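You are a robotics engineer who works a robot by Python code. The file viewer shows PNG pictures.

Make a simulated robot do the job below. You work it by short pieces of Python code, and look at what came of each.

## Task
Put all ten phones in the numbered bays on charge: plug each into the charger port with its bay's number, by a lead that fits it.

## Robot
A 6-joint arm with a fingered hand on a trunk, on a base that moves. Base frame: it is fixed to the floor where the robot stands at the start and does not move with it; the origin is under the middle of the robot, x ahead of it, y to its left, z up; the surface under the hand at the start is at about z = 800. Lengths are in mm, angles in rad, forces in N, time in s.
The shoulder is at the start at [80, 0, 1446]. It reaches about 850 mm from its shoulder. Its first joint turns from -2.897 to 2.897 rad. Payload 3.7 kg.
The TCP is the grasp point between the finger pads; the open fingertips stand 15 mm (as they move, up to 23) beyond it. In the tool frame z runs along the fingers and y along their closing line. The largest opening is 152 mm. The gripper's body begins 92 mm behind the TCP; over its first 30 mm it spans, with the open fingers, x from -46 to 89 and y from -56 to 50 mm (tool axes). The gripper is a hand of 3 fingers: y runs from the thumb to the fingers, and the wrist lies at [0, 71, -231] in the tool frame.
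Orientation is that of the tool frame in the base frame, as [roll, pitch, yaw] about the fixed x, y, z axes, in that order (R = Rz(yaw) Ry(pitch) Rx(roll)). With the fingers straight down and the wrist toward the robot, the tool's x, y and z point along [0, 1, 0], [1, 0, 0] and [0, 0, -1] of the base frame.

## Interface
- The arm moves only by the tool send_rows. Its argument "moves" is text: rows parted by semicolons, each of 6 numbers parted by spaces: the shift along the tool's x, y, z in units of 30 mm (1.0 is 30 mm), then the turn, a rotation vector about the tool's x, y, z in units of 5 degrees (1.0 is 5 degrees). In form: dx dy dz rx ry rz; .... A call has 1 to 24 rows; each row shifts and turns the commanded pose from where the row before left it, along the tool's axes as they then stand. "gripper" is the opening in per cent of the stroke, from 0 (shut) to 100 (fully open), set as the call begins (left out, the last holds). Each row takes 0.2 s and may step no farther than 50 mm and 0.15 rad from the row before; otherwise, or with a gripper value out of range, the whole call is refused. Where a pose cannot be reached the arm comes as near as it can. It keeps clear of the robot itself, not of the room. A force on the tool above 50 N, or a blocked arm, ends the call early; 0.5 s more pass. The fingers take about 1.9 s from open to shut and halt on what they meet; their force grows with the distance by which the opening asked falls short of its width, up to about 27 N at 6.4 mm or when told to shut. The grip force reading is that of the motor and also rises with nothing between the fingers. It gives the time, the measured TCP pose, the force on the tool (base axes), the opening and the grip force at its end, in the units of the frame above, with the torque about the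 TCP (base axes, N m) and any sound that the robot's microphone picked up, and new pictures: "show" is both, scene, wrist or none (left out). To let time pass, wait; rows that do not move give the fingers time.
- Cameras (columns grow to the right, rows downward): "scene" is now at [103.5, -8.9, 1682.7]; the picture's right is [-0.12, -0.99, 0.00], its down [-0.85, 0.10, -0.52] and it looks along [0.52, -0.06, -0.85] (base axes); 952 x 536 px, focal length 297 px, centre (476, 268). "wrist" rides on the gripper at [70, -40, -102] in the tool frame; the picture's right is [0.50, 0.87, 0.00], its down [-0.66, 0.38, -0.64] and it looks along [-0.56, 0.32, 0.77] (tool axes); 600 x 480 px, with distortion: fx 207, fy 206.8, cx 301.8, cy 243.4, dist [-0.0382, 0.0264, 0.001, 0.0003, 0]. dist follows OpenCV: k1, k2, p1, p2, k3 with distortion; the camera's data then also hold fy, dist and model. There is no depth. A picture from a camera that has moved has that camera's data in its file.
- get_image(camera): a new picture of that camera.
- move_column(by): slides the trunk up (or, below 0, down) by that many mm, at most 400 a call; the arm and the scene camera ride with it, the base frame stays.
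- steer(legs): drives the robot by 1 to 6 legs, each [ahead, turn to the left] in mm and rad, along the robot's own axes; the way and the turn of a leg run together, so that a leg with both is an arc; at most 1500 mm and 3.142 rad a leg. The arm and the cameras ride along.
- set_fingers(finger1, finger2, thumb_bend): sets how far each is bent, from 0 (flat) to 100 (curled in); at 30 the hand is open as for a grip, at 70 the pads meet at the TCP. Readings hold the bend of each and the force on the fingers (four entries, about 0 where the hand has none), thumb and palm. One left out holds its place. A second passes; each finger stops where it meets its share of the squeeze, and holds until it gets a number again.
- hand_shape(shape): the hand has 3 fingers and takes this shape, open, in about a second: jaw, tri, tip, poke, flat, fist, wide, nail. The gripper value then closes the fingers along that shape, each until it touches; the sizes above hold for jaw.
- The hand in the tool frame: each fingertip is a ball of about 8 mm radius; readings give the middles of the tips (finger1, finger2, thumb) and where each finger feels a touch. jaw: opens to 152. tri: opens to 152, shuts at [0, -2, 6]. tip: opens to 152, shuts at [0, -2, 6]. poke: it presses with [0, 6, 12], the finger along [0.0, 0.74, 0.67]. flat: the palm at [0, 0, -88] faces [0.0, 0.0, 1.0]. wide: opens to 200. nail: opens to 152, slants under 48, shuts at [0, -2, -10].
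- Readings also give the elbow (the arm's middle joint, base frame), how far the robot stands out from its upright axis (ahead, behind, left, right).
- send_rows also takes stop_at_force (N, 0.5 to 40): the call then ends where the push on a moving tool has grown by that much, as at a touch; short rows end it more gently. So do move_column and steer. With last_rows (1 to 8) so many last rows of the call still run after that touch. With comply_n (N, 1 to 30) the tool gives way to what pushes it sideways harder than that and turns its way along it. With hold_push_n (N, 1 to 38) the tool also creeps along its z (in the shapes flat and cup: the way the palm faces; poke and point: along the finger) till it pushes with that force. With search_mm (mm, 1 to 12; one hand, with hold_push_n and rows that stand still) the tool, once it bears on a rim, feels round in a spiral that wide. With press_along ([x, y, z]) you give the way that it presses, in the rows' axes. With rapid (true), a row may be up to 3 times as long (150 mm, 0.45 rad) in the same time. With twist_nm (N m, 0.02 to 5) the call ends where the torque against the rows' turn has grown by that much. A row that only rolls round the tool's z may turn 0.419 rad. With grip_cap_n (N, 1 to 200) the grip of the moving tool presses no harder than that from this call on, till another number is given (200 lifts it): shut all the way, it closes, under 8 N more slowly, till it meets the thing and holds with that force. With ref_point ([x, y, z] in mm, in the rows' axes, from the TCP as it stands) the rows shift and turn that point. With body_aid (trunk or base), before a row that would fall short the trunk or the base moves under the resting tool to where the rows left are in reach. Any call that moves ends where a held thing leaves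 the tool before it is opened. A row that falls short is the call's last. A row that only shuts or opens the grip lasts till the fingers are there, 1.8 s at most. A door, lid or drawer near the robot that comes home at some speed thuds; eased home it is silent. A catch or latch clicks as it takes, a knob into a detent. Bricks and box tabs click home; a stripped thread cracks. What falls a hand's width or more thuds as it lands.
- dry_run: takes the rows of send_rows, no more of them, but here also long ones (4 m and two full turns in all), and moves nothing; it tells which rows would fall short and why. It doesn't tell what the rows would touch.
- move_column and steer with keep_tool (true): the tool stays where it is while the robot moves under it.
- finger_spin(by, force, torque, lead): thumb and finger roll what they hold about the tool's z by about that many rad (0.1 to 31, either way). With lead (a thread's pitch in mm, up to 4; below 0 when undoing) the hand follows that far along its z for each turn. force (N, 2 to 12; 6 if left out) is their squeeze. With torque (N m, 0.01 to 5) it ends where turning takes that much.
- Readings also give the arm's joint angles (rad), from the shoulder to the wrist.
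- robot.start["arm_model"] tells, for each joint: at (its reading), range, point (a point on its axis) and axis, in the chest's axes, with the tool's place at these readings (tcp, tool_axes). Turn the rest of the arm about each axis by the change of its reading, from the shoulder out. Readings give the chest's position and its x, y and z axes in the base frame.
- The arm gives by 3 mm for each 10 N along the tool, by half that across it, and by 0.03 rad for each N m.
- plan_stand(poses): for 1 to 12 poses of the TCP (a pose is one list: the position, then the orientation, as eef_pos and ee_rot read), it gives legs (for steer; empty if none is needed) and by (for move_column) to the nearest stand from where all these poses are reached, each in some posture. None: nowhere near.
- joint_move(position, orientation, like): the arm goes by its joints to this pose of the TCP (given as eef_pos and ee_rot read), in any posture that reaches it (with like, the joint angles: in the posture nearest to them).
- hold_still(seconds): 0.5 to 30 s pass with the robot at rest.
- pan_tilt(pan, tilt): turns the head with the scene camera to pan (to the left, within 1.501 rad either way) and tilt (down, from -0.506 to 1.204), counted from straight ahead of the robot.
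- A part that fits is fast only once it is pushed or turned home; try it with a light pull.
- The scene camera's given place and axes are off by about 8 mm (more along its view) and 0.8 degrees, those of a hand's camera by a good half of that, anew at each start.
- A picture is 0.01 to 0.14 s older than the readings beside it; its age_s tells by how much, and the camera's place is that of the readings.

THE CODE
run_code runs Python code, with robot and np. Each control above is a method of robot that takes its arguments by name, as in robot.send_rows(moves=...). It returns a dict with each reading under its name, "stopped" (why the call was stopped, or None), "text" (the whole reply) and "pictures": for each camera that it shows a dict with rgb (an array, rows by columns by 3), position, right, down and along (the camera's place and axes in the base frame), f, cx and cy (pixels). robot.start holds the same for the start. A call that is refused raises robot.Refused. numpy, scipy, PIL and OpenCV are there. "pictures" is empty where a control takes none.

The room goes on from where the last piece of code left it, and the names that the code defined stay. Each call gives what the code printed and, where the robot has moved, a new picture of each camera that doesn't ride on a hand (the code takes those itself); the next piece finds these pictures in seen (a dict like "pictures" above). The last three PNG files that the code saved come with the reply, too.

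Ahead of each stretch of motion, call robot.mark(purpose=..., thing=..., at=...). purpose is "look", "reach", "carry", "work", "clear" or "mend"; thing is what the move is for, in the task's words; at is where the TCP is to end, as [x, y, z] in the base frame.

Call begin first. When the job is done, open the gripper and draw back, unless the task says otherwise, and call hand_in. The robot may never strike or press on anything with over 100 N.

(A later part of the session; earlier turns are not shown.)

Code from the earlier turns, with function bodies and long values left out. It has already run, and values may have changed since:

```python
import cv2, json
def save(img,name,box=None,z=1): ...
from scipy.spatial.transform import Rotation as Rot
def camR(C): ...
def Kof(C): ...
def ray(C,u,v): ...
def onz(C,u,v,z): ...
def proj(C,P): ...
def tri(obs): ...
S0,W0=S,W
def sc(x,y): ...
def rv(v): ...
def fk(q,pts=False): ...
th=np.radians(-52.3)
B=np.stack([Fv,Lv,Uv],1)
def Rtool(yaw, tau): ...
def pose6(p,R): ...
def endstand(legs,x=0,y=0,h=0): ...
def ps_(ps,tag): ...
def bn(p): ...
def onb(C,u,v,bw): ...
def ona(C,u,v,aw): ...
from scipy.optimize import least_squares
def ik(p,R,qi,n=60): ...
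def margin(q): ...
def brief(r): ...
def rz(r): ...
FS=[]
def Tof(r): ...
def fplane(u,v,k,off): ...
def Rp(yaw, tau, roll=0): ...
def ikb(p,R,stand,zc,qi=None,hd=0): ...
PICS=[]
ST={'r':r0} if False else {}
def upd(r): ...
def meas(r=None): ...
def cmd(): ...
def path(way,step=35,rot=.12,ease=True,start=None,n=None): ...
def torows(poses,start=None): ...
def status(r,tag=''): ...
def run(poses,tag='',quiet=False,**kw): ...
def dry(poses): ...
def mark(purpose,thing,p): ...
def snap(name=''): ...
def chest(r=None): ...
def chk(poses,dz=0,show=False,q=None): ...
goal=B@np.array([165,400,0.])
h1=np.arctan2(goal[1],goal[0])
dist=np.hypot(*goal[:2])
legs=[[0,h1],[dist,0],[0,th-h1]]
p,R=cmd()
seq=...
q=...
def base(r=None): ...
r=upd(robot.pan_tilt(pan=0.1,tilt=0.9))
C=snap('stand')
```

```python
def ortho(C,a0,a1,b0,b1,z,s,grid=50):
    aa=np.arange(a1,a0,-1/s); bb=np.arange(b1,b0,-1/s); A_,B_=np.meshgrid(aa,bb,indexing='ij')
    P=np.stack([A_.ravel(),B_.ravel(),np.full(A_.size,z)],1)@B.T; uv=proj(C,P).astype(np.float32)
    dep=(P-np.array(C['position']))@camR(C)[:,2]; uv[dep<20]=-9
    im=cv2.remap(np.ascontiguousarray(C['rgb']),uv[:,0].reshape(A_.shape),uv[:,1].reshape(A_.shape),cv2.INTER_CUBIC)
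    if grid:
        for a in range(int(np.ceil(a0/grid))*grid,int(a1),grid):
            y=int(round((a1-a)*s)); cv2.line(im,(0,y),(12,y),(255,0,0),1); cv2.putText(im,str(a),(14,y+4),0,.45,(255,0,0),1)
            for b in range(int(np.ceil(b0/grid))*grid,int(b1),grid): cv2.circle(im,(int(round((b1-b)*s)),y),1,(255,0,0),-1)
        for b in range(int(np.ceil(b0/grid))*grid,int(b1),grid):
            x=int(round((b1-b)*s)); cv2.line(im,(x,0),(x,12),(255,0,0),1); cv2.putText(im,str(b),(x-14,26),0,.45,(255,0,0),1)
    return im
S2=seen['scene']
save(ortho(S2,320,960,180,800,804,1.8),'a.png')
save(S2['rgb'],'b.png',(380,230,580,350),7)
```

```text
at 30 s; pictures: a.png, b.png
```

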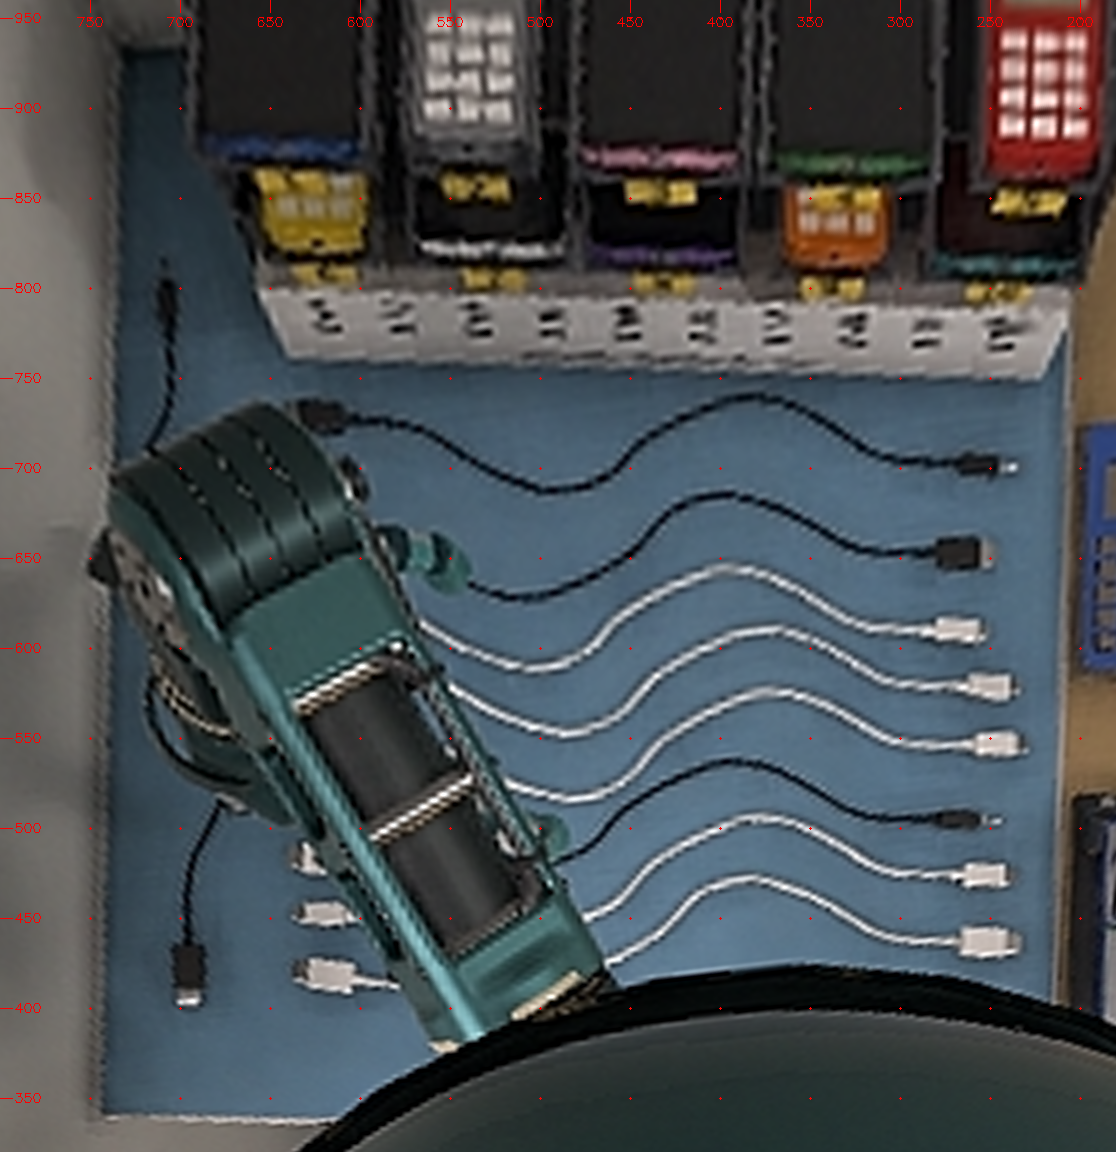

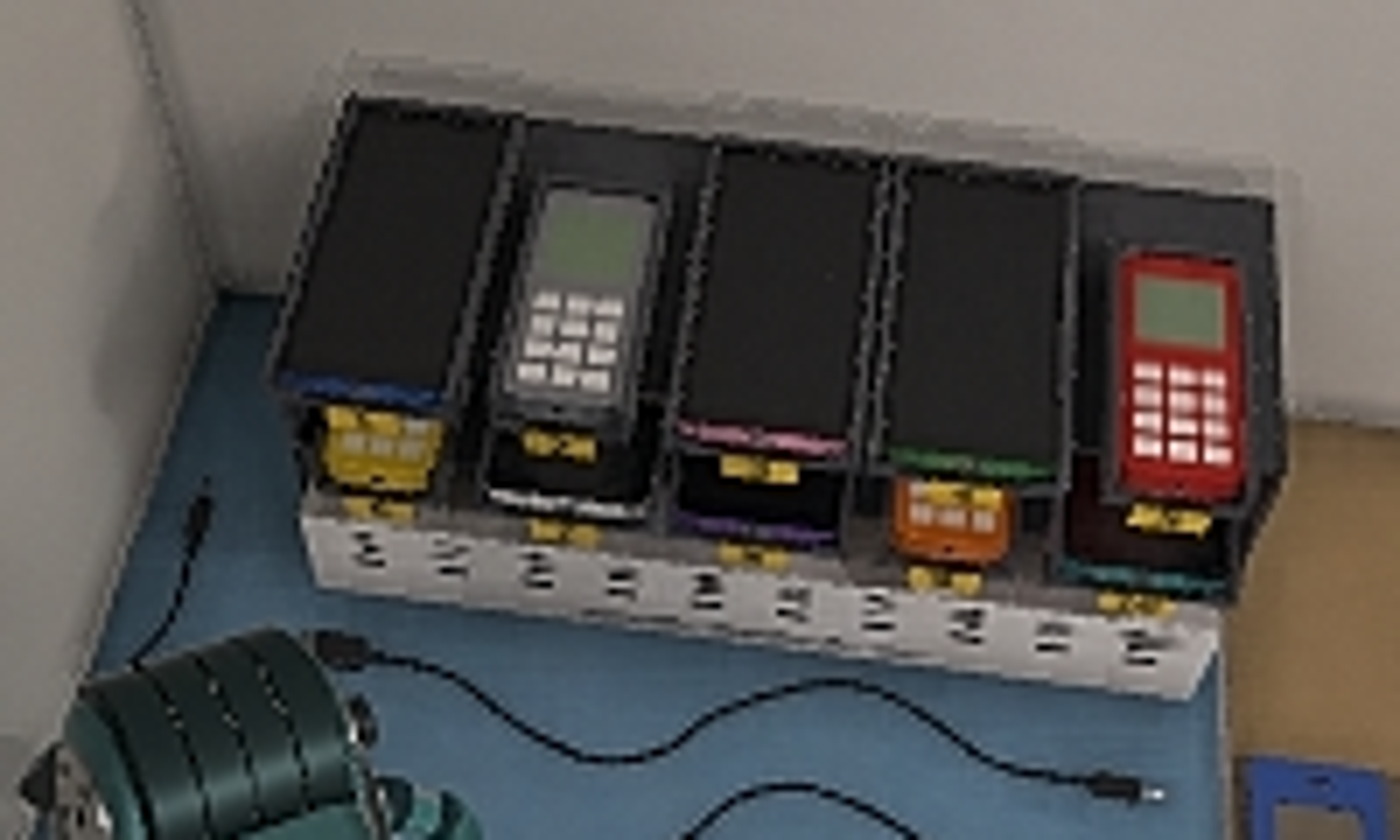

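```python
D=np.radians
TAU=D(24)
W1=([640,570,945],Rp(D(45),TAU)); W2=([650,445,930],Rp(D(40),D(28))); W3=([645,325,935],Rp(D(30),D(22)))
st=cmd(); q=None
for Wp in (W1,W2,W3):
    ps=path([Wp],start=st,rot=.135); c=chk(ps,q=q); print(len(ps),c[:2],c[2][-1]); st=(np.array(Wp[0],float),Wp[1]); q=c[2][-1]
```

```text
17 (np.float64(0.0), np.float64(0.345)) [-0.37  0.32  0.    1.59 -0.13 -2.01 -0.46]
6 (np.float64(0.0), np.float64(0.233)) [-0.02  0.21  0.    1.67 -0.14 -2.01 -0.71]
6 (np.float64(0.0), np.float64(0.16)) [ 0.24  0.28  0.    1.61 -0.25 -2.01 -0.85]
at 30 s; pictures: none, as the robot has not moved
```

```python
for z,t in ((935,36),(925,36),(925,40),(915,34)):
    W1=([655,575,z],Rp(D(42),D(t))); W2=([660,450,z-10],Rp(D(38),D(t))); W3=([655,330,z-5],Rp(D(28),D(t-3)))
    st=cmd(); q=None
    for Wp in (W1,W2,W3):
        ps=path([Wp],start=st,rot=.135); c=chk(ps,q=q); print(z,t,len(ps),c[:2],c[2][-1]); st=(np.array(Wp[0],float),Wp[1]); q=c[2][-1]
```

```text
935 36 17 (np.float64(0.0), np.float64(0.012)) [-0.32  0.22  0.    1.65 -0.03 -1.93 -0.4 ]
935 36 6 (np.float64(0.075), np.float64(0.0)) [ 0.01  0.16  0.    1.69 -0.05 -1.91 -0.67]
935 36 6 (np.float64(0.05), np.float64(0.0)) [ 0.3   0.2   0.    1.67 -0.09 -1.96 -0.8 ]
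925 36 17 (np.float64(0.015), np.float64(0.0)) [-0.32  0.21  0.    1.62 -0.03 -1.9  -0.4 ]
925 36 6 (np.float64(0.112), np.float64(0.0)) [ 0.01  0.15  0.    1.66 -0.04 -1.87 -0.67]
925 36 6 (np.float64(0.086), np.float64(0.0)) [ 0.3   0.19  0.    1.64 -0.09 -1.92 -0.8 ]
925 40 17 (np.float64(0.064), np.float64(0.0)) [-0.3   0.17  0.    1.65 -0.   -1.82 -0.41]
925 40 6 (np.float64(0.183), np.float64(0.0)) [ 0.04  0.12  0.    1.69 -0.   -1.8  -0.69]
925 40 6 (np.float64(0.144), np.float64(0.0)) [ 0.33  0.16  0.    1.67 -0.04 -1.86 -0.81]
915 34 17 (np.float64(0.014), np.float64(0.0)) [-0.33  0.23  0.    1.56 -0.04 -1.89 -0.4 ]
915 34 6 (np.float64(0.116), np.float64(0.0)) [-0.    0.17  0.    1.61 -0.07 -1.86 -0.66]
915 34 6 (np.float64(0.096), np.float64(0.0)) [ 0.29  0.21  0.    1.59 -0.11 -1.91 -0.79]
at 30 s; pictures: none, as the robot has not moved
```

```python
W1=([645,575,925],Rp(D(42),D(40))); W2=([650,450,912],Rp(D(38),D(37))); W3=([648,330,918],Rp(D(28),D(35)))
ims=[]
for i,Wp in enumerate((W1,W2,W3)):
    ps=path([Wp],rot=.135); print(chk(ps)[:2],dry(ps))
    mark('look','charger ports and phone sockets',Wp[0])
    r=run(ps,'s%d'%i,gripper=100)
    if r['stopped']: break
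    C=snap('survey%d'%i); save(np.rot90(C['rgb'],2),'abc'[i]+'.png',None,2)
    p,R=Tof(r); print('cam in tool',R.T@(np.array(C['position'])-p)); p,R=ST['cmd']; print('cam in cmd',R.T@(np.array(C['position'])-p))
```

```text
(np.float64(0.062), np.float64(0.0)) every row is in reach
{"joints allow a turn about the tool's z of": [3.491, -2.269]}
s0 t 34.2 stop None p [644.98 575.16 924.1 ] err [-0.02  0.16 -0.9 ] rerr [-0.17  0.27  0.11] F [0.87 0.47 0.6 ] ff [0.0, 0.0, 0.0, 0.0, 0.0, 0.0] zc 1445.7
cam in tool [  70.58  -40.19 -101.08]
cam in cmd [  70.47  -40.2  -100.7 ]
(np.float64(0.155), np.float64(0.0)) every row is in reach
{"joints allow a turn about the tool's z of": [3.84, -2.094]}
s1 t 35.8 stop None p [652.47 452.71 911.5 ] err [ 2.47  2.71 -0.5 ] rerr [-0.28  0.08  0.22] F [-1.22 -1.08  0.6 ] ff [0.1, 0.0, 0.0, 0.0, 0.0, 0.0] zc 1445.7
cam in tool [  69.58  -41.74 -103.09]
cam in cmd [  70.01  -39.05 -100.68]
(np.float64(0.115), np.float64(0.0)) every row is in reach
{"joints allow a turn about the tool's z of": [0.349, -2.094]}
s2 t 37.5 stop None p [647.29 328.94 917.7 ] err [-0.71 -1.06 -0.3 ] rerr [ 0.07 -0.14  0.13] F [0.46 0.27 0.1 ] ff [0.1, 0.0, 0.0, 0.0, 0.0, 0.0] zc 1445.7
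cam in tool [  69.71  -38.74 -101.53]
cam in cmd [  68.89  -40.24 -101.91]
at 37 s; pictures: scene, a.png, b.png, c.png
```

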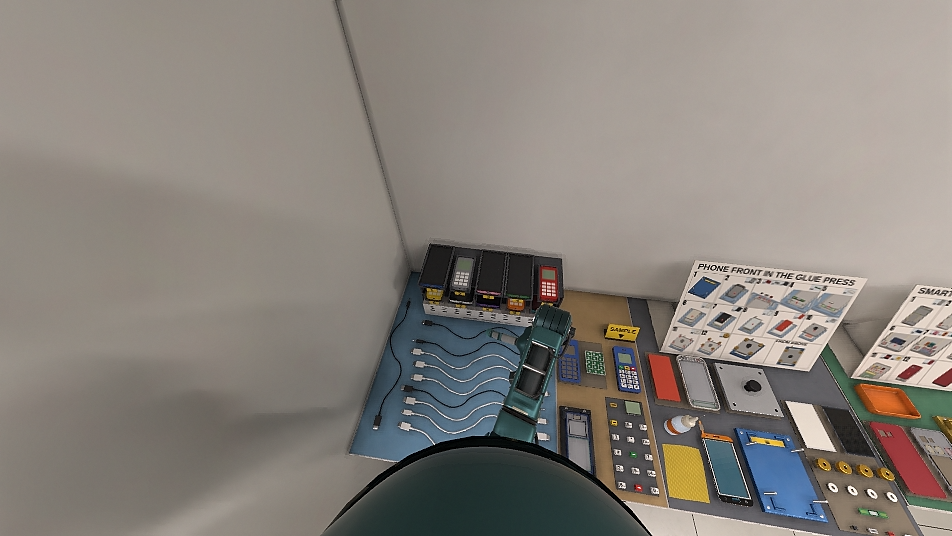

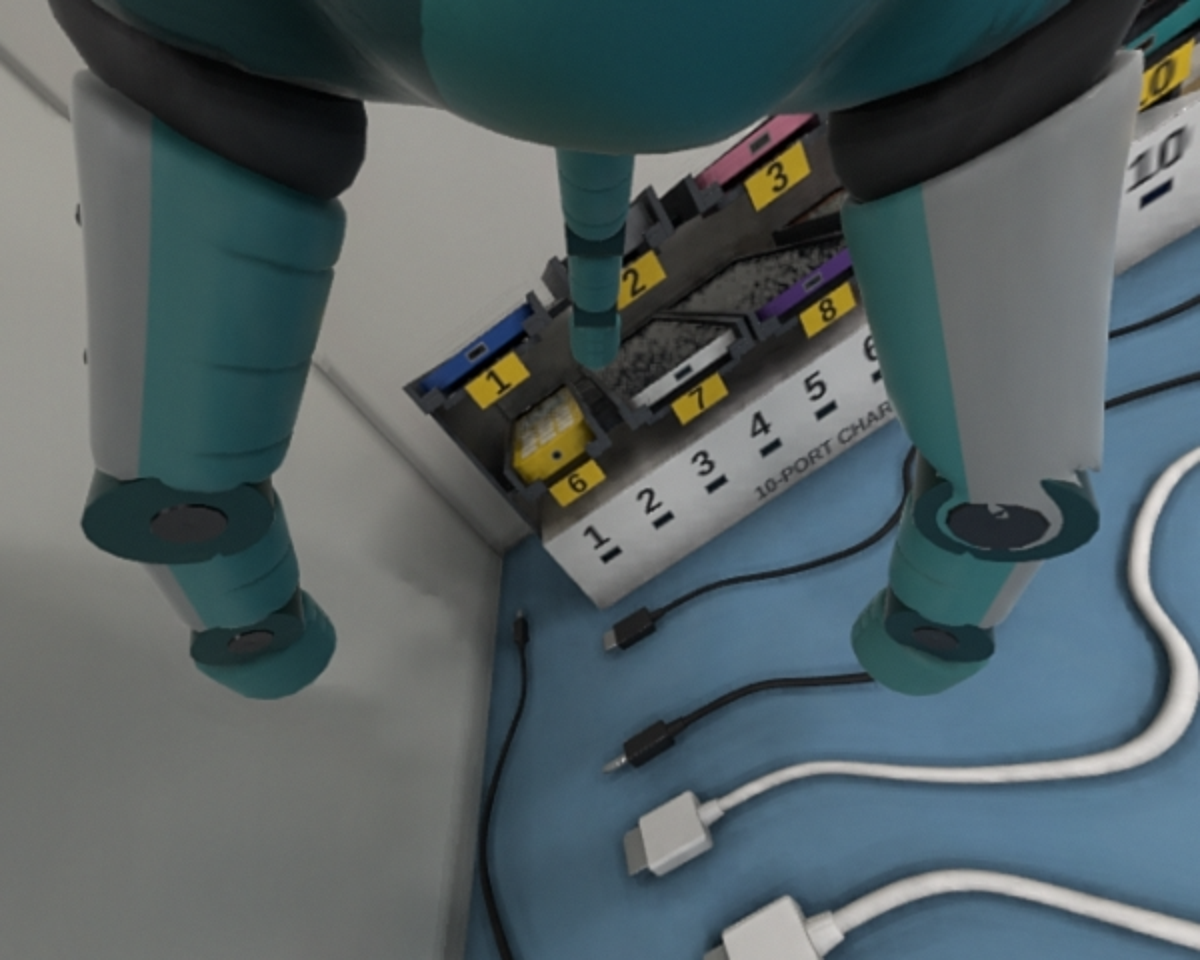

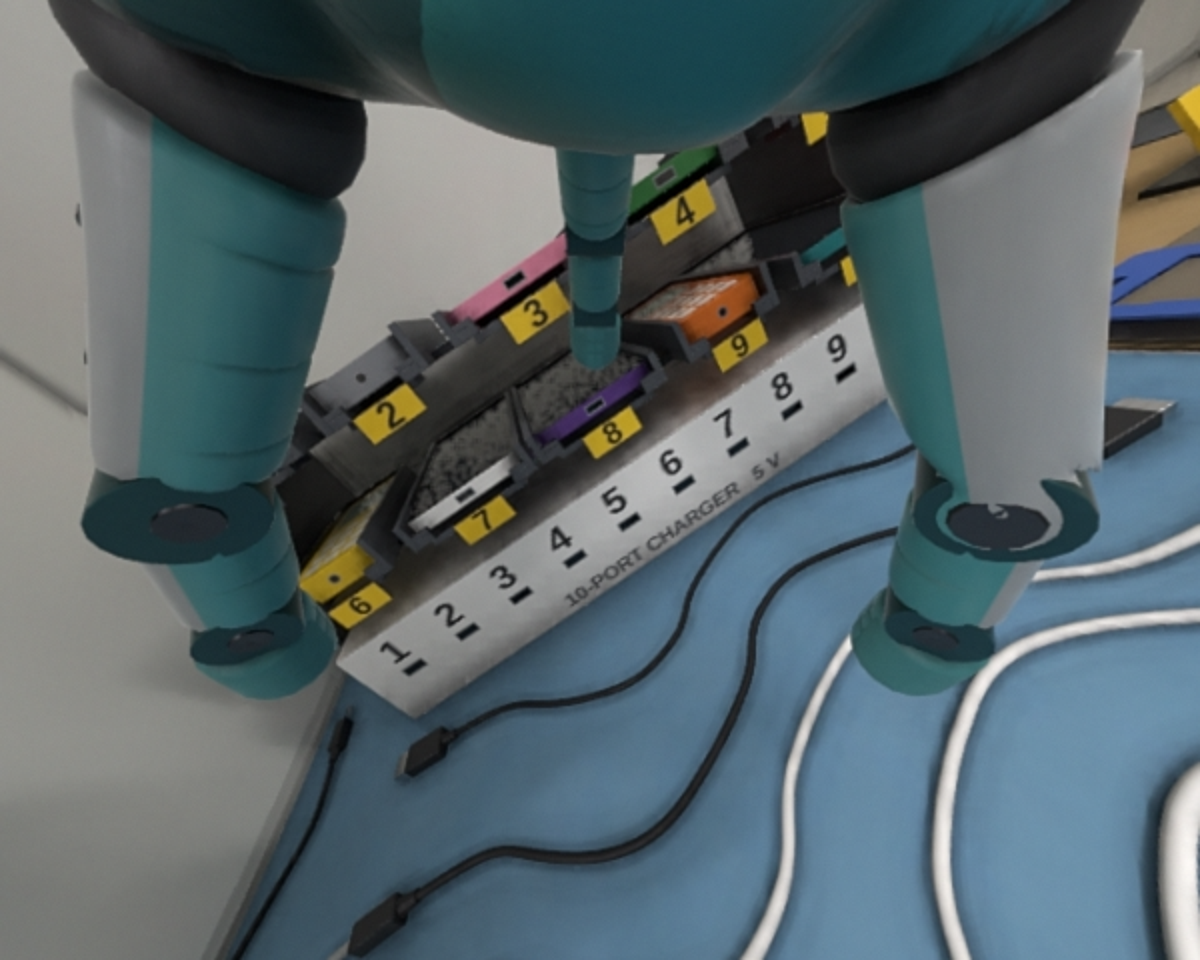

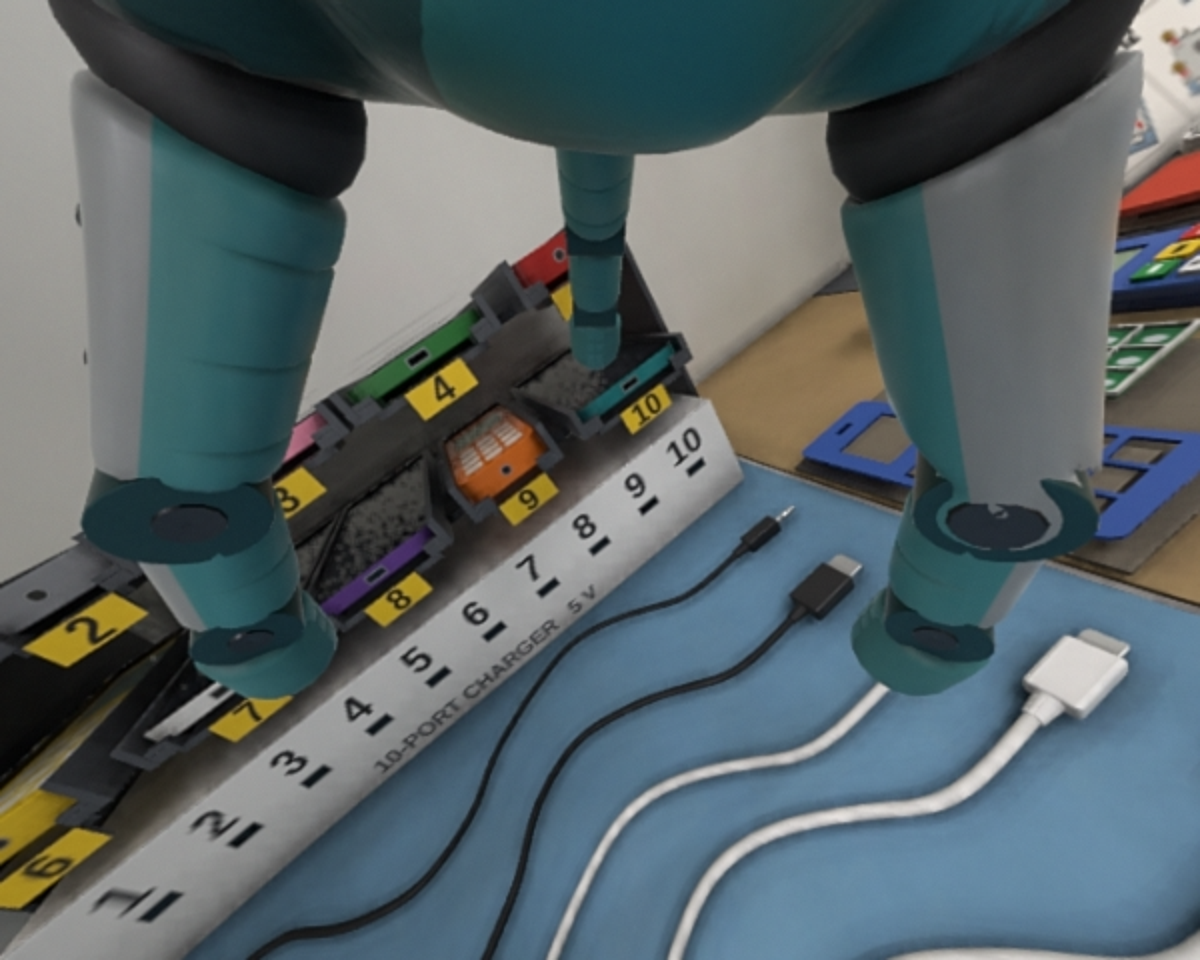

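```python
W0=dict(W0); W0['r']=robot.start; W0['name']='start'
F1=dict(FS[1][1]); 
VIEW={'start':W0,'back':PICS[0],'stand':PICS[1],'s0':PICS[2],'s1':PICS[3],'s2':PICS[4]}
CMDP={'start':(B.T@np.array([530.,-85.5,923.3]),B.T@np.array([[0,1.,0],[1,0,0],[0,0,-1]])),'back':(np.array([440,350,918.]),Rp(D(-70),D(22))),'stand':meas(PICS[1]['r']),'s0':(np.array(W1[0],float),W1[1]),'s1':(np.array(W2[0],float),W2[1]),'s2':(np.array(W3[0],float),W3[1])}
def r2(x,y): return (599-(x/2-.25),479-(y/2-.25))
def u2(x,y): return (x/2-.25,y/2-.25)
raw={'s0':(r2,dict(P1=(611,556),P2=(663,520),P3=(716,484),P4=(770,447),P5=(826,411),P10=(1156,194),H1=(477,352),H3=(761,143),H6=(557,455),H7=(683,372),H8=(813,281),L1=(497,380),L3=(778,176),L6=(577,483),L7=(699,399),L8=(827,310))),
's1':(r2,dict(P1=(414,667),P2=(467,631),P3=(521,595),P4=(575,558),P5=(629,521),P6=(684,485),P7=(738,447),P8=(792,410),P9=(846,374),H2=(361,378),H3=(514,280),H4=(665,177),H6=(334,579),H7=(465,496),H8=(595,405),H9=(723,312),L2=(390,414),L3=(535,313),L4=(683,211),L6=(360,606),L7=(484,521),L8=(612,433),L9=(740,346))),
's2':(r2,dict(P1=(161,907),P2=(246,835),P3=(316,776),P4=(380,724),P5=(438,676),P6=(494,631),P7=(548,587),P8=(599,546),P9=(648,505),P10=(696,466),H2=(37,595),H4=(418,358),H5=(559,255),H8=(377,575),H9=(506,470),H10=(630,383),L4=(441,390),L8=(398,600),L9=(528,501),L10=(646,409),L2=(85,631))),
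'start':(u2,dict(P10=(541,694),P7=(654,689),P6=(693,686),P5=(733,684),P4=(772,681),P3=(812,679),P2=(852,676),L10=(546,751),L8=(724,743),L7=(817,739),H8=(726,766),H7=(824,762),H10=(545,773))),
'stand':(u2,dict(P6=(1091,133),P7=(1060,211),P8=(1039,266),P9=(1024,309),L9=(1156,289)))}
from scipy import ndimage as ndi
def up(img,u,v,h,z):
    M=np.array([[z,0,-(u-h)*z],[0,z,-(v-h)*z]],float); return cv2.warpAffine(np.ascontiguousarray(img),M,(2*h*z+1,2*h*z+1),flags=cv2.INTER_CUBIC,borderMode=cv2.BORDER_REPLICATE)
def darkc(img,u,v,h=14,z=4):
    g=up(img,u,v,h,z).astype(float).mean(2); c=h*z
    loc=g[c-6:c+7,c-6:c+7]; lo=loc.min(); iy,ix=np.unravel_index(loc.argmin(),loc.shape)
    hi=np.percentile(g[c-24:c+25,c-24:c+25],75); lab,_=ndi.label(g<(lo+hi)/2); m=lab==lab[c-6+iy,c-6+ix]
    y,x=ndi.center_of_mass(m); return (u-h+x/z,v-h+y/z),m.sum()/z/z
def yelc(img,u,v,h=40,z=3):
    g=up(img,u,v,h,z).astype(float); y=(g[...,0]+g[...,1])/2-g[...,2]; y=np.where(g[...,1]>.62*g[...,0],y,0); c=h*z
    hi=np.percentile(y[c-20:c+21,c-20:c+21],85); m=ndi.binary_fill_holes(ndi.binary_closing(y>hi/2,iterations=3)); lab,_=ndi.label(m)
    ids,cn=np.unique(lab[c-12:c+13,c-12:c+13],return_counts=True); k=ids[ids>0][cn[ids>0].argmax()]
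    pts=np.argwhere(lab==k)[:,::-1].astype(np.int32); mm=np.zeros(m.shape,np.uint8); cv2.fillConvexPoly(mm,cv2.convexHull(pts),1)
    yy,xx=ndi.center_of_mass(mm); return (u-h+xx/z,v-h+yy/z),mm.sum()/z/z
OBS=[]
for vn,(fn,d) in raw.items():
    for k,xy in d.items():
        u,v=fn(*xy); img=VIEW[vn]['rgb']
        if k[0]=='P': (uu,vv),ar=darkc(img,u,v)
        elif k[0]=='L': (uu,vv),ar=yelc(img,u,v)
        else: uu,vv,ar=u,v,0
        if np.hypot(uu-u,vv-v)>1.2: print('moved',vn,k,round(uu-u,1),round(vv-v,1),ar); uu,vv=u,v
        OBS.append((vn,k,uu,vv))
# nominal camera in tool
ctn=np.array([70,-40,-102.]); CRn=np.mean([Tof(V['r'])[1].T@camR(V) for V in VIEW.values()],0); U_,_,V_=np.linalg.svd(CRn); CRn=U_@V_; print(CRn)
INTR={k:W0[k] for k in('f','fy','cx','cy','dist')}
def mkcam(pc,Rc,rgb=None):
    d=dict(INTR); d['position']=pc; d['right'],d['down'],d['along']=Rc.T; d['rgb']=rgb; return d
def pj(pc,Rc,P):
    q=(np.atleast_2d(P)-pc)@Rc; x=q[:,0]/q[:,2]; y=q[:,1]/q[:,2]; d=INTR['dist']; r2_=x*x+y*y; k=1+d[0]*r2_+d[1]*r2_**2
    return np.stack([INTR['f']*(x*k+2*d[2]*x*y+d[3]*(r2_+2*x*x))+INTR['cx'],INTR['fy']*(y*k+d[2]*(r2_+2*y*y)+2*d[3]*x*y)+INTR['cy']],1)
def toolest(V,cm=None):
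    p1,R1=meas(V['r']); R2=B.T@camR(V)@CRn.T; p2=B.T@np.array(V['position'])-R2@ctn
    ps_=[p1,p2]+([cm[0]] if cm else []); Rs=[R1,R2]+([cm[1]] if cm else [])
    return np.mean(ps_,0),Rot.from_matrix(np.array(Rs)).mean().as_matrix()
TE={k:toolest(V,CMDP[k] if k!='stand' else None) for k,V in VIEW.items()}
names=sorted({o[1] for o in OBS},key=lambda s:(s[0],int(s[1:]))); PT={}
for n in names:
    ob=[(mkcam(TE[o[0]][0]+TE[o[0]][1]@ctn,TE[o[0]][1]@CRn),o[2],o[3]) for o in OBS if o[1]==n]
    if len(ob)>1: PT[n],e=tri(ob); print(n,PT[n],np.round(e,1))
    else:
        rr=ray(*ob[0]); pc=ob[0][0]['position']; PT[n]=pc+rr*(760-pc[0])/rr[0]; print(n,'single',PT[n])
```

```text
moved s0 L1 6.4 -4.8 194.66666666666666
moved s1 L2 7.4 -4.4 243.33333333333334
moved s1 L3 6.3 -4.2 278.77777777777777
moved s2 L8 6.1 -4.4 201.55555555555554
moved stand L9 -1.5 -0.4 504.5555555555556
[[ 0.5  -0.66 -0.56]
 [ 0.87  0.38  0.32]
 [ 0.   -0.64  0.77]]
H1 single [760.   595.11 974.93]
H2 [741.85 512.13 977.76] [0.  0.1]
H3 [739.64 430.43 974.55] [0.2 0.2]
H4 [738.62 348.85 974.46] [0.1 0.1]
H5 single [760.   259.33 977.43]
H6 [739.6  592.44 909.  ] [0.2 0.2]
H7 [741.06 511.59 906.01] [0.1 1.4 1. ]
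H8 [741.39 429.36 905.47] [0.3 0.7 1.3 1.3]
H9 [739.02 348.92 907.95] [0.2 0.2]
H10 [741.43 265.9  905.37] [1.  0.7]
L1 single [760.   595.9  957.42]
L2 [736.32 511.52 958.75] [0.2 0.3]
L3 [736.35 430.77 958.64] [0.2 0.2]
L4 [735.49 349.1  958.55] [0.1 0.1]
L6 [736.74 592.66 890.04] [0.3 0.3]
L7 [738.25 511.65 889.52] [0.2 0.8 0.7]
L8 [737.03 430.21 889.32] [0.4 0.5 0.9 0.8]
L9 [749.11 346.83 885.54] [3.9 2.8 8.6]
L10 [742.17 264.46 886.98] [1.1 0.7]
P1 [741.71 604.67 835.64] [0.5 0.4 0.4]
P2 [741.15 565.64 836.05] [0.3 0.6 0.6 0.5]
P3 [741.14 527.03 835.8 ] [0.3 0.6 0.4 0.5]
P4 [741.1  488.37 835.55] [0.3 0.6 0.4 0.5]
P5 [741.12 449.64 835.26] [0.4 0.6 0.4 0.6]
P6 [751.29 411.55 830.53] [2.7 3.  0.6 9.2]
P7 [751.64 371.18 830.09] [3.1 2.8 0.5 7. ]
P8 [751.88 330.72 829.24] [3.2 2.4 5.9]
P9 [752.34 289.69 828.62] [3.5 2.2 4.9]
P10 [741.49 254.16 833.96] [0.1 0.7 0.5]
at 37 s; pictures: none, as the robot has not moved
```

```python
def grid(img,box,z,name=None,step=10,pts=None):
    x0,y0,x1,y1=box
    M=np.array([[z,0,-x0*z],[0,z,-y0*z]],float); im=cv2.warpAffine(np.ascontiguousarray(img),M,(int((x1-x0)*z),int((y1-y0)*z)),flags=cv2.INTER_CUBIC)
    for x in range(int(np.ceil(x0/step))*step,int(x1),step):
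        cv2.line(im,(int((x-x0)*z),0),(int((x-x0)*z),7),(255,0,0),1); cv2.putText(im,str(x),(int((x-x0)*z)-12,19),0,.38,(255,0,0),1)
    for y in range(int(np.ceil(y0/step))*step,int(y1),step):
        cv2.line(im,(0,int((y-y0)*z)),(7,int((y-y0)*z)),(255,0,0),1); cv2.putText(im,str(y),(9,int((y-y0)*z)+4),0,.38,(255,0,0),1)
    if name: save(im,name)
    return im
def gam(img,g=.7): return (255*(img/255.)**g).astype(np.uint8)
a=grid(gam(VIEW['s2']['rgb']),(25,110,215,240),6); save(a,'a.png')
b=grid(gam(VIEW['stand']['rgb']),(80,0,280,180),5.5); save(b,'b.png')
c=grid(gam(VIEW['back']['rgb']),(295,0,525,220),5); save(c,'c.png')
```

```text
at 37 s; pictures: a.png, b.png, c.png
```

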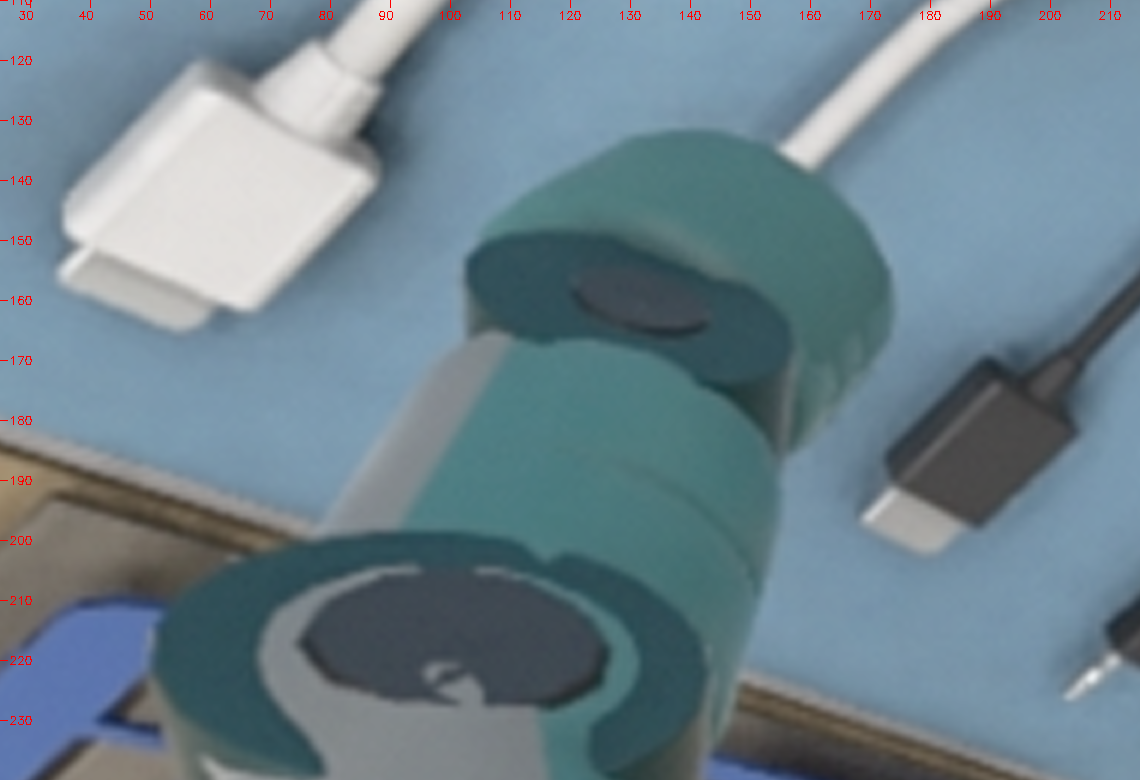

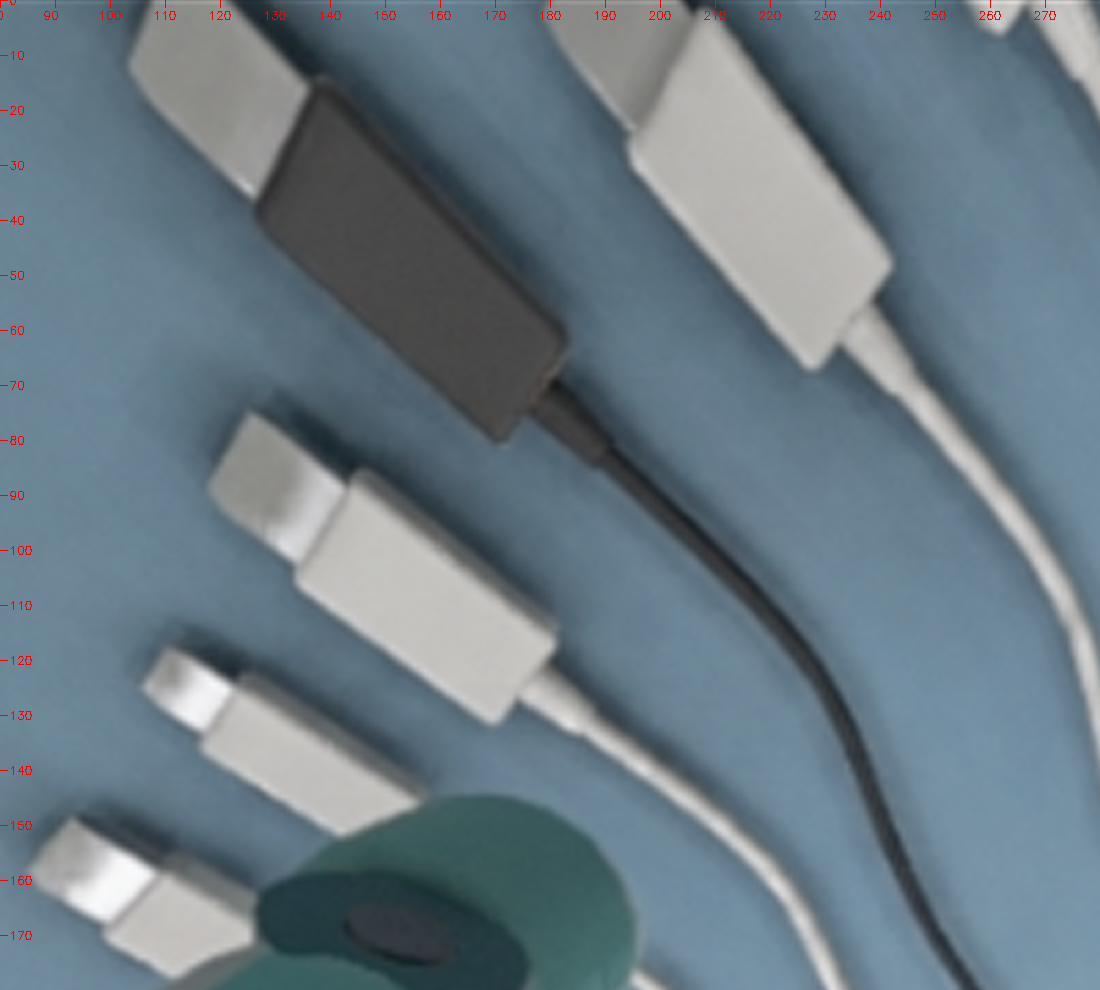

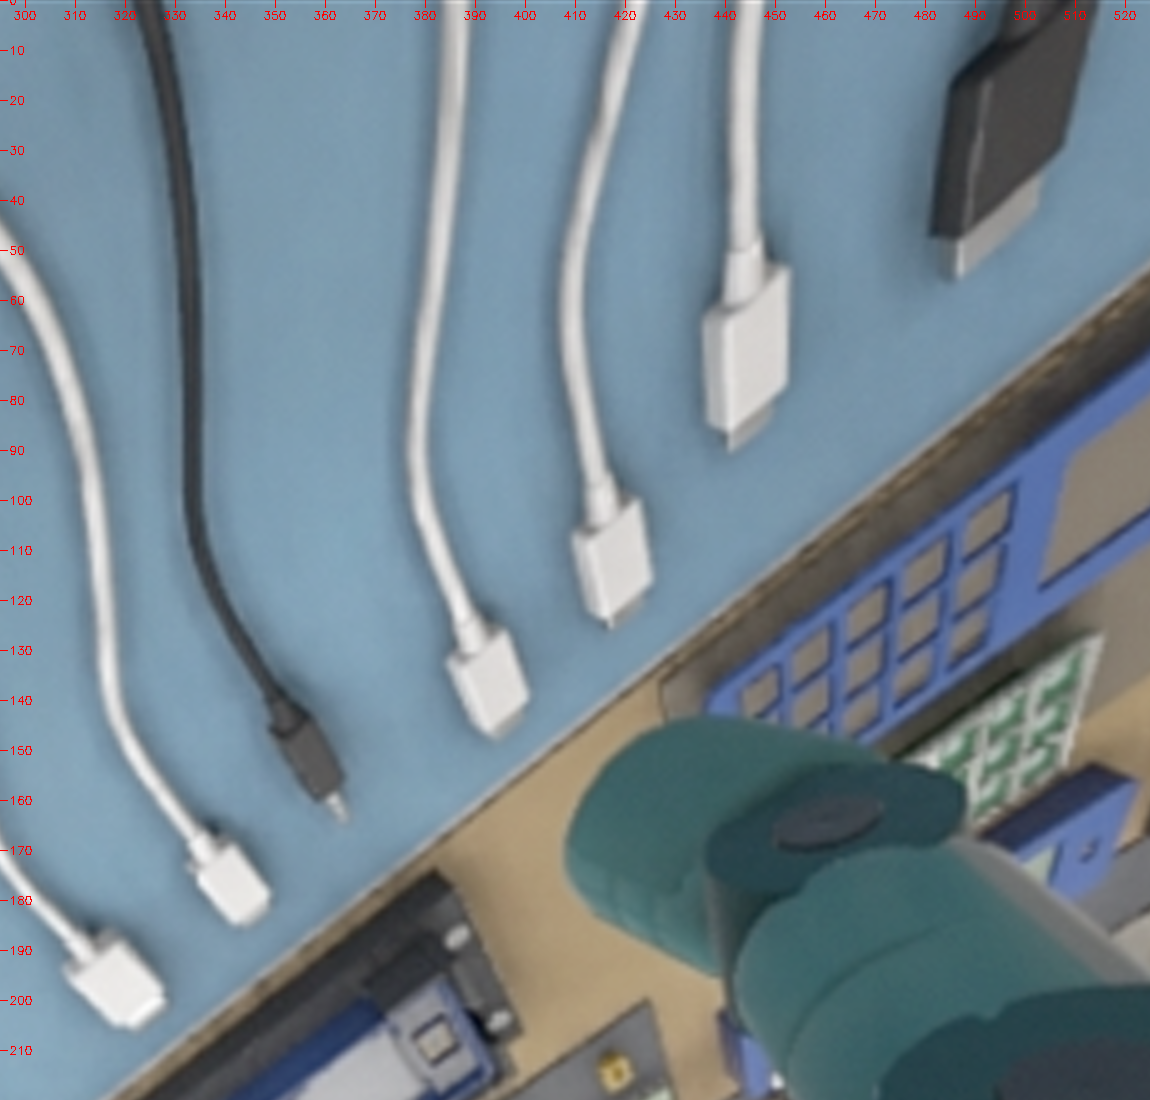

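```python
ex={'s2':[('C6',64,143),('A8',191.5,185.5),('B9',*r2(761,533))],
'back':[('A8',501,22),('C7',446.5,70),('C6',418.5,112.5),('C5',393.5,137.5),('B4',357.5,152),('C3',342,177.5),('A2',319,197),('C1',*u2(563,458))],
'stand':[('A4',154,48.5),('A5',218.5,33),('A3',157,110),('C7',*u2(818,425)),('C6',*u2(793,454)),('C5',*u2(766,474)),('A2',*u2(674,536)),('C3',*u2(703,515))],
'start':[(k,*u2(*p)) for k,p in dict(C1=(378,320),A1=(1090,309),C2=(1053,371),A3=(1027,418),A4=(1022,455),A5=(970,495),A6=(951,533),A7=(956,562),B8=(939,587),A2=(432,429),C3=(451,475),B4=(486,506),C5=(479,546),C6=(496,570),C7=(527,590),A8=(538,616),B9=(540,643),B10=(966,653)).items()],
's0':[(k,*r2(*p)) for k,p in dict(A7=(671,830),B8=(648,741),A9=(634,627),B10=(521,630)).items()],
's1':[(k,*r2(*p)) for k,p in dict(A9=(428,749),B8=(378,922),B10=(341,736)).items()]}
OB2=OBS+[(vn,*o) for vn,l in ex.items() for o in l]
pn=sorted({o[1] for o in OB2 if o[1][0] in 'ABC'}); PL={}
for n in pn:
    o=[o for o in OB2 if o[1]==n][0]; PL[n]=onz(mkcam(TE[o[0]][0]+TE[o[0]][1]@ctn,TE[o[0]][1]@CRn),o[2],o[3],808)[:2]
vn_=list(VIEW); hn=[n for n in names if n[0] in 'HL']
def unpack(x):
    he=x[:6]; dv=x[6:6+6*len(vn_)].reshape(-1,6); k=6+6*len(vn_)
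    a0,b0,z0,pitch,yaw,zt=x[k:k+6]; k+=6; P={}
    for i in range(10): s=(4.5-i)*pitch; P['P%d'%(i+1)]=np.array([a0-s*np.sin(yaw),b0+s*np.cos(yaw),z0])
    for n in hn: P[n]=x[k:k+3]; k+=3
    for n in pn: P[n]=np.r_[x[k:k+2],zt-{'A':0,'B':.5,'C':1.2}[n[0]]]; k+=2
    return he,dv,P
def camof(he,T,dv):
    p=T[0]+dv[:3]; R=rv(dv[3:]/100)@T[1]; return p+R@(ctn+he[:3]),R@rv(he[3:]/100)@CRn
def res(x):
    he,dv,P=unpack(x); cams={v:camof(he,TE[v],dv[i]) for i,v in enumerate(vn_)}; out=[]
    for v,n,u,w in OB2: out+=list((pj(*cams[v],P[n])[0]-[u,w])/{'P':.15,'L':.3,'H':.35}.get(n[0],.7))
    out+=list(he[:3]/4)+list(he[3:]/.8)
    for i,v in enumerate(vn_): out+=list(dv[i,:3]/.8)+list(dv[i,3:]/.2)
    for n in hn: out.append((P[n][0]-(740 if n[0]=='H' else 737))/8)
    return np.array(out)
x0=np.r_[np.zeros(6+6*len(vn_)),741,430,835.5,39,0,808,np.concatenate([PT[n] for n in hn]),np.concatenate([PL[n] for n in pn])]
sol=least_squares(res,x0,loss='soft_l1'); he,dv,P=unpack(sol.x); k=6+6*len(vn_)
cov=np.linalg.inv(sol.jac.T@sol.jac)
print('he',he,np.sqrt(np.diag(cov))[:6]); print(dv); print(sol.x[k:k+6],np.degrees(sol.x[k+4]),np.sqrt(np.diag(cov))[k:k+6],'rms',np.sqrt(np.mean(res(sol.x)**2)))
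for n in P: print(n,P[n],end='; ')
rr=res(sol.x)[:2*len(OB2)].reshape(-1,2)
print([(o[0],o[1],e.round(1)) for o,e in zip(OB2,rr) if np.hypot(*e)>2.5])
```

```text
he [-5.79  4.43  0.18  0.2  -0.29  0.4 ] [0.67 1.21 1.98 0.17 0.18 0.25]
[[ 0.12 -0.06  0.13  0.    0.01  0.03]
 [-0.41  0.22 -0.22  0.02  0.03 -0.01]
 [-0.15 -0.93  0.01 -0.08 -0.27  0.06]
 [-0.64  0.09 -0.31 -0.05  0.   -0.03]
 [ 0.31 -0.19  0.11 -0.08  0.02 -0.05]
 [-0.13  0.75  0.27  0.01  0.02 -0.05]]
[747.15 426.77 836.94  38.85  -0.01 808.86] -0.7484843082632868 [1.23 0.79 2.67 0.18 0.   2.85] rms 0.5658766291583438
P1 [749.44 601.59 836.94]; P2 [748.93 562.74 836.94]; P3 [748.42 523.89 836.94]; P4 [747.92 485.04 836.94]; P5 [747.41 446.19 836.94]; P6 [746.9  407.34 836.94]; P7 [746.39 368.5  836.94]; P8 [745.89 329.65 836.94]; P9 [745.38 290.8  836.94]; P10 [744.87 251.95 836.94]; H1 [740.   588.64 977.15]; H2 [748.77 508.55 979.91]; H3 [745.6  427.03 976.82]; H4 [745.13 345.19 976.84]; H5 [740.   265.7  979.91]; H6 [748.25 589.75 910.37]; H7 [747.42 508.38 907.49]; H8 [747.15 426.14 907.34]; H9 [745.21 345.21 910.26]; H10 [738.76 265.88 909.67]; L1 [737.   588.91 961.84]; L2 [742.99 507.84 960.96]; L3 [742.19 427.36 960.91]; L4 [741.95 345.45 960.91]; L6 [745.32 589.95 891.24]; L7 [744.85 508.42 890.94]; L8 [742.87 426.93 891.22]; L9 [743.09 345.17 891.29]; L10 [741.67 263.74 891.03]; A1 [417.21 607.12 808.86]; A2 [439.38 253.21 808.86]; A3 [479.18 608.75 808.86]; A4 [509.64 623.74 808.86]; A5 [544.26 604.5  808.86]; A6 [579.99 606.8  808.86]; A7 [618.87 624.86 808.86]; A8 [650.83 269.05 808.86]; A9 [716.6  611.15 808.86]; B10 [775.45 693.46 808.36]; B4 [505.86 266.32 808.36]; B8 [652.64 624.13 808.36]; B9 [696.08 257.68 808.36]; C1 [372.54 251.87 807.66]; C2 [450.43 610.22 807.66]; C3 [475.86 251.31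 807.66]; C5 [546.44 246.62 807.66]; C6 [578.21 250.52 807.66]; C7 [608.4  269.51 807.66]; [('stand', 'L9', array([-3.1, -1. ])), ('start', 'A3', array([-2.7, -0.3])), ('start', 'A5', array([-1.4,  2.5]))]
at 37 s; pictures: none, as the robot has not moved
```

```python
HE=he.copy(); CPT=ctn+HE[:3]; CRT=rv(HE[3:]/100)@CRn; CT=mkcam(CPT,CRT); MAP={k:v.copy() for k,v in P.items()}
print('f1 30',fplane(1000/2,436/2,0,11.5),fplane(940/2,320/2,0,11))
print('th 30',fplane(210/2,434/2,2,11.5),fplane(265/2,320/2,2,11))
print('th 62',fplane(341/2,445/2,2,11.5),fplane(482/2,404/2,2,11))
print('f1 95',fplane(728/2,494/2,0,11.5),fplane(584/2,513/2,0,11))
r,C=FS[2]
im=cv2.resize(C['rgb'],None,fx=2,fy=2,interpolation=cv2.INTER_CUBIC)
def sph(cam,c,rad,n=36):
    d=np.array(c,float)-cam['position']; L=np.linalg.norm(d); d/=L; e1=np.cross(d,[.3,.2,1]); e1/=np.linalg.norm(e1); e2=np.cross(d,e1); t=np.linspace(0,2*np.pi,n)
    return pj(cam['position'],camR(cam),np.array(c)+rad*(np.outer(np.cos(t),e1)+np.outer(np.sin(t),e2)))
for t in r['fingertips']: cv2.polylines(im,[(sph(CT,t,8.4)*2+.5).round().astype(np.int32)],True,(255,0,0),1)
save(im[340:760,240:820],'a.png',None,2)
```

```text
f1 30 [ 67.7 -56.4] [ 78.1 -25.2]
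th 30 [ 67.  -55.1] [ 78. -24.]
th 62 [ 53.7 -48. ] [ 37. -19.]
f1 95 [ 32.6 -47.9] [  2.4 -36.4]
at 37 s; pictures: a.png
```

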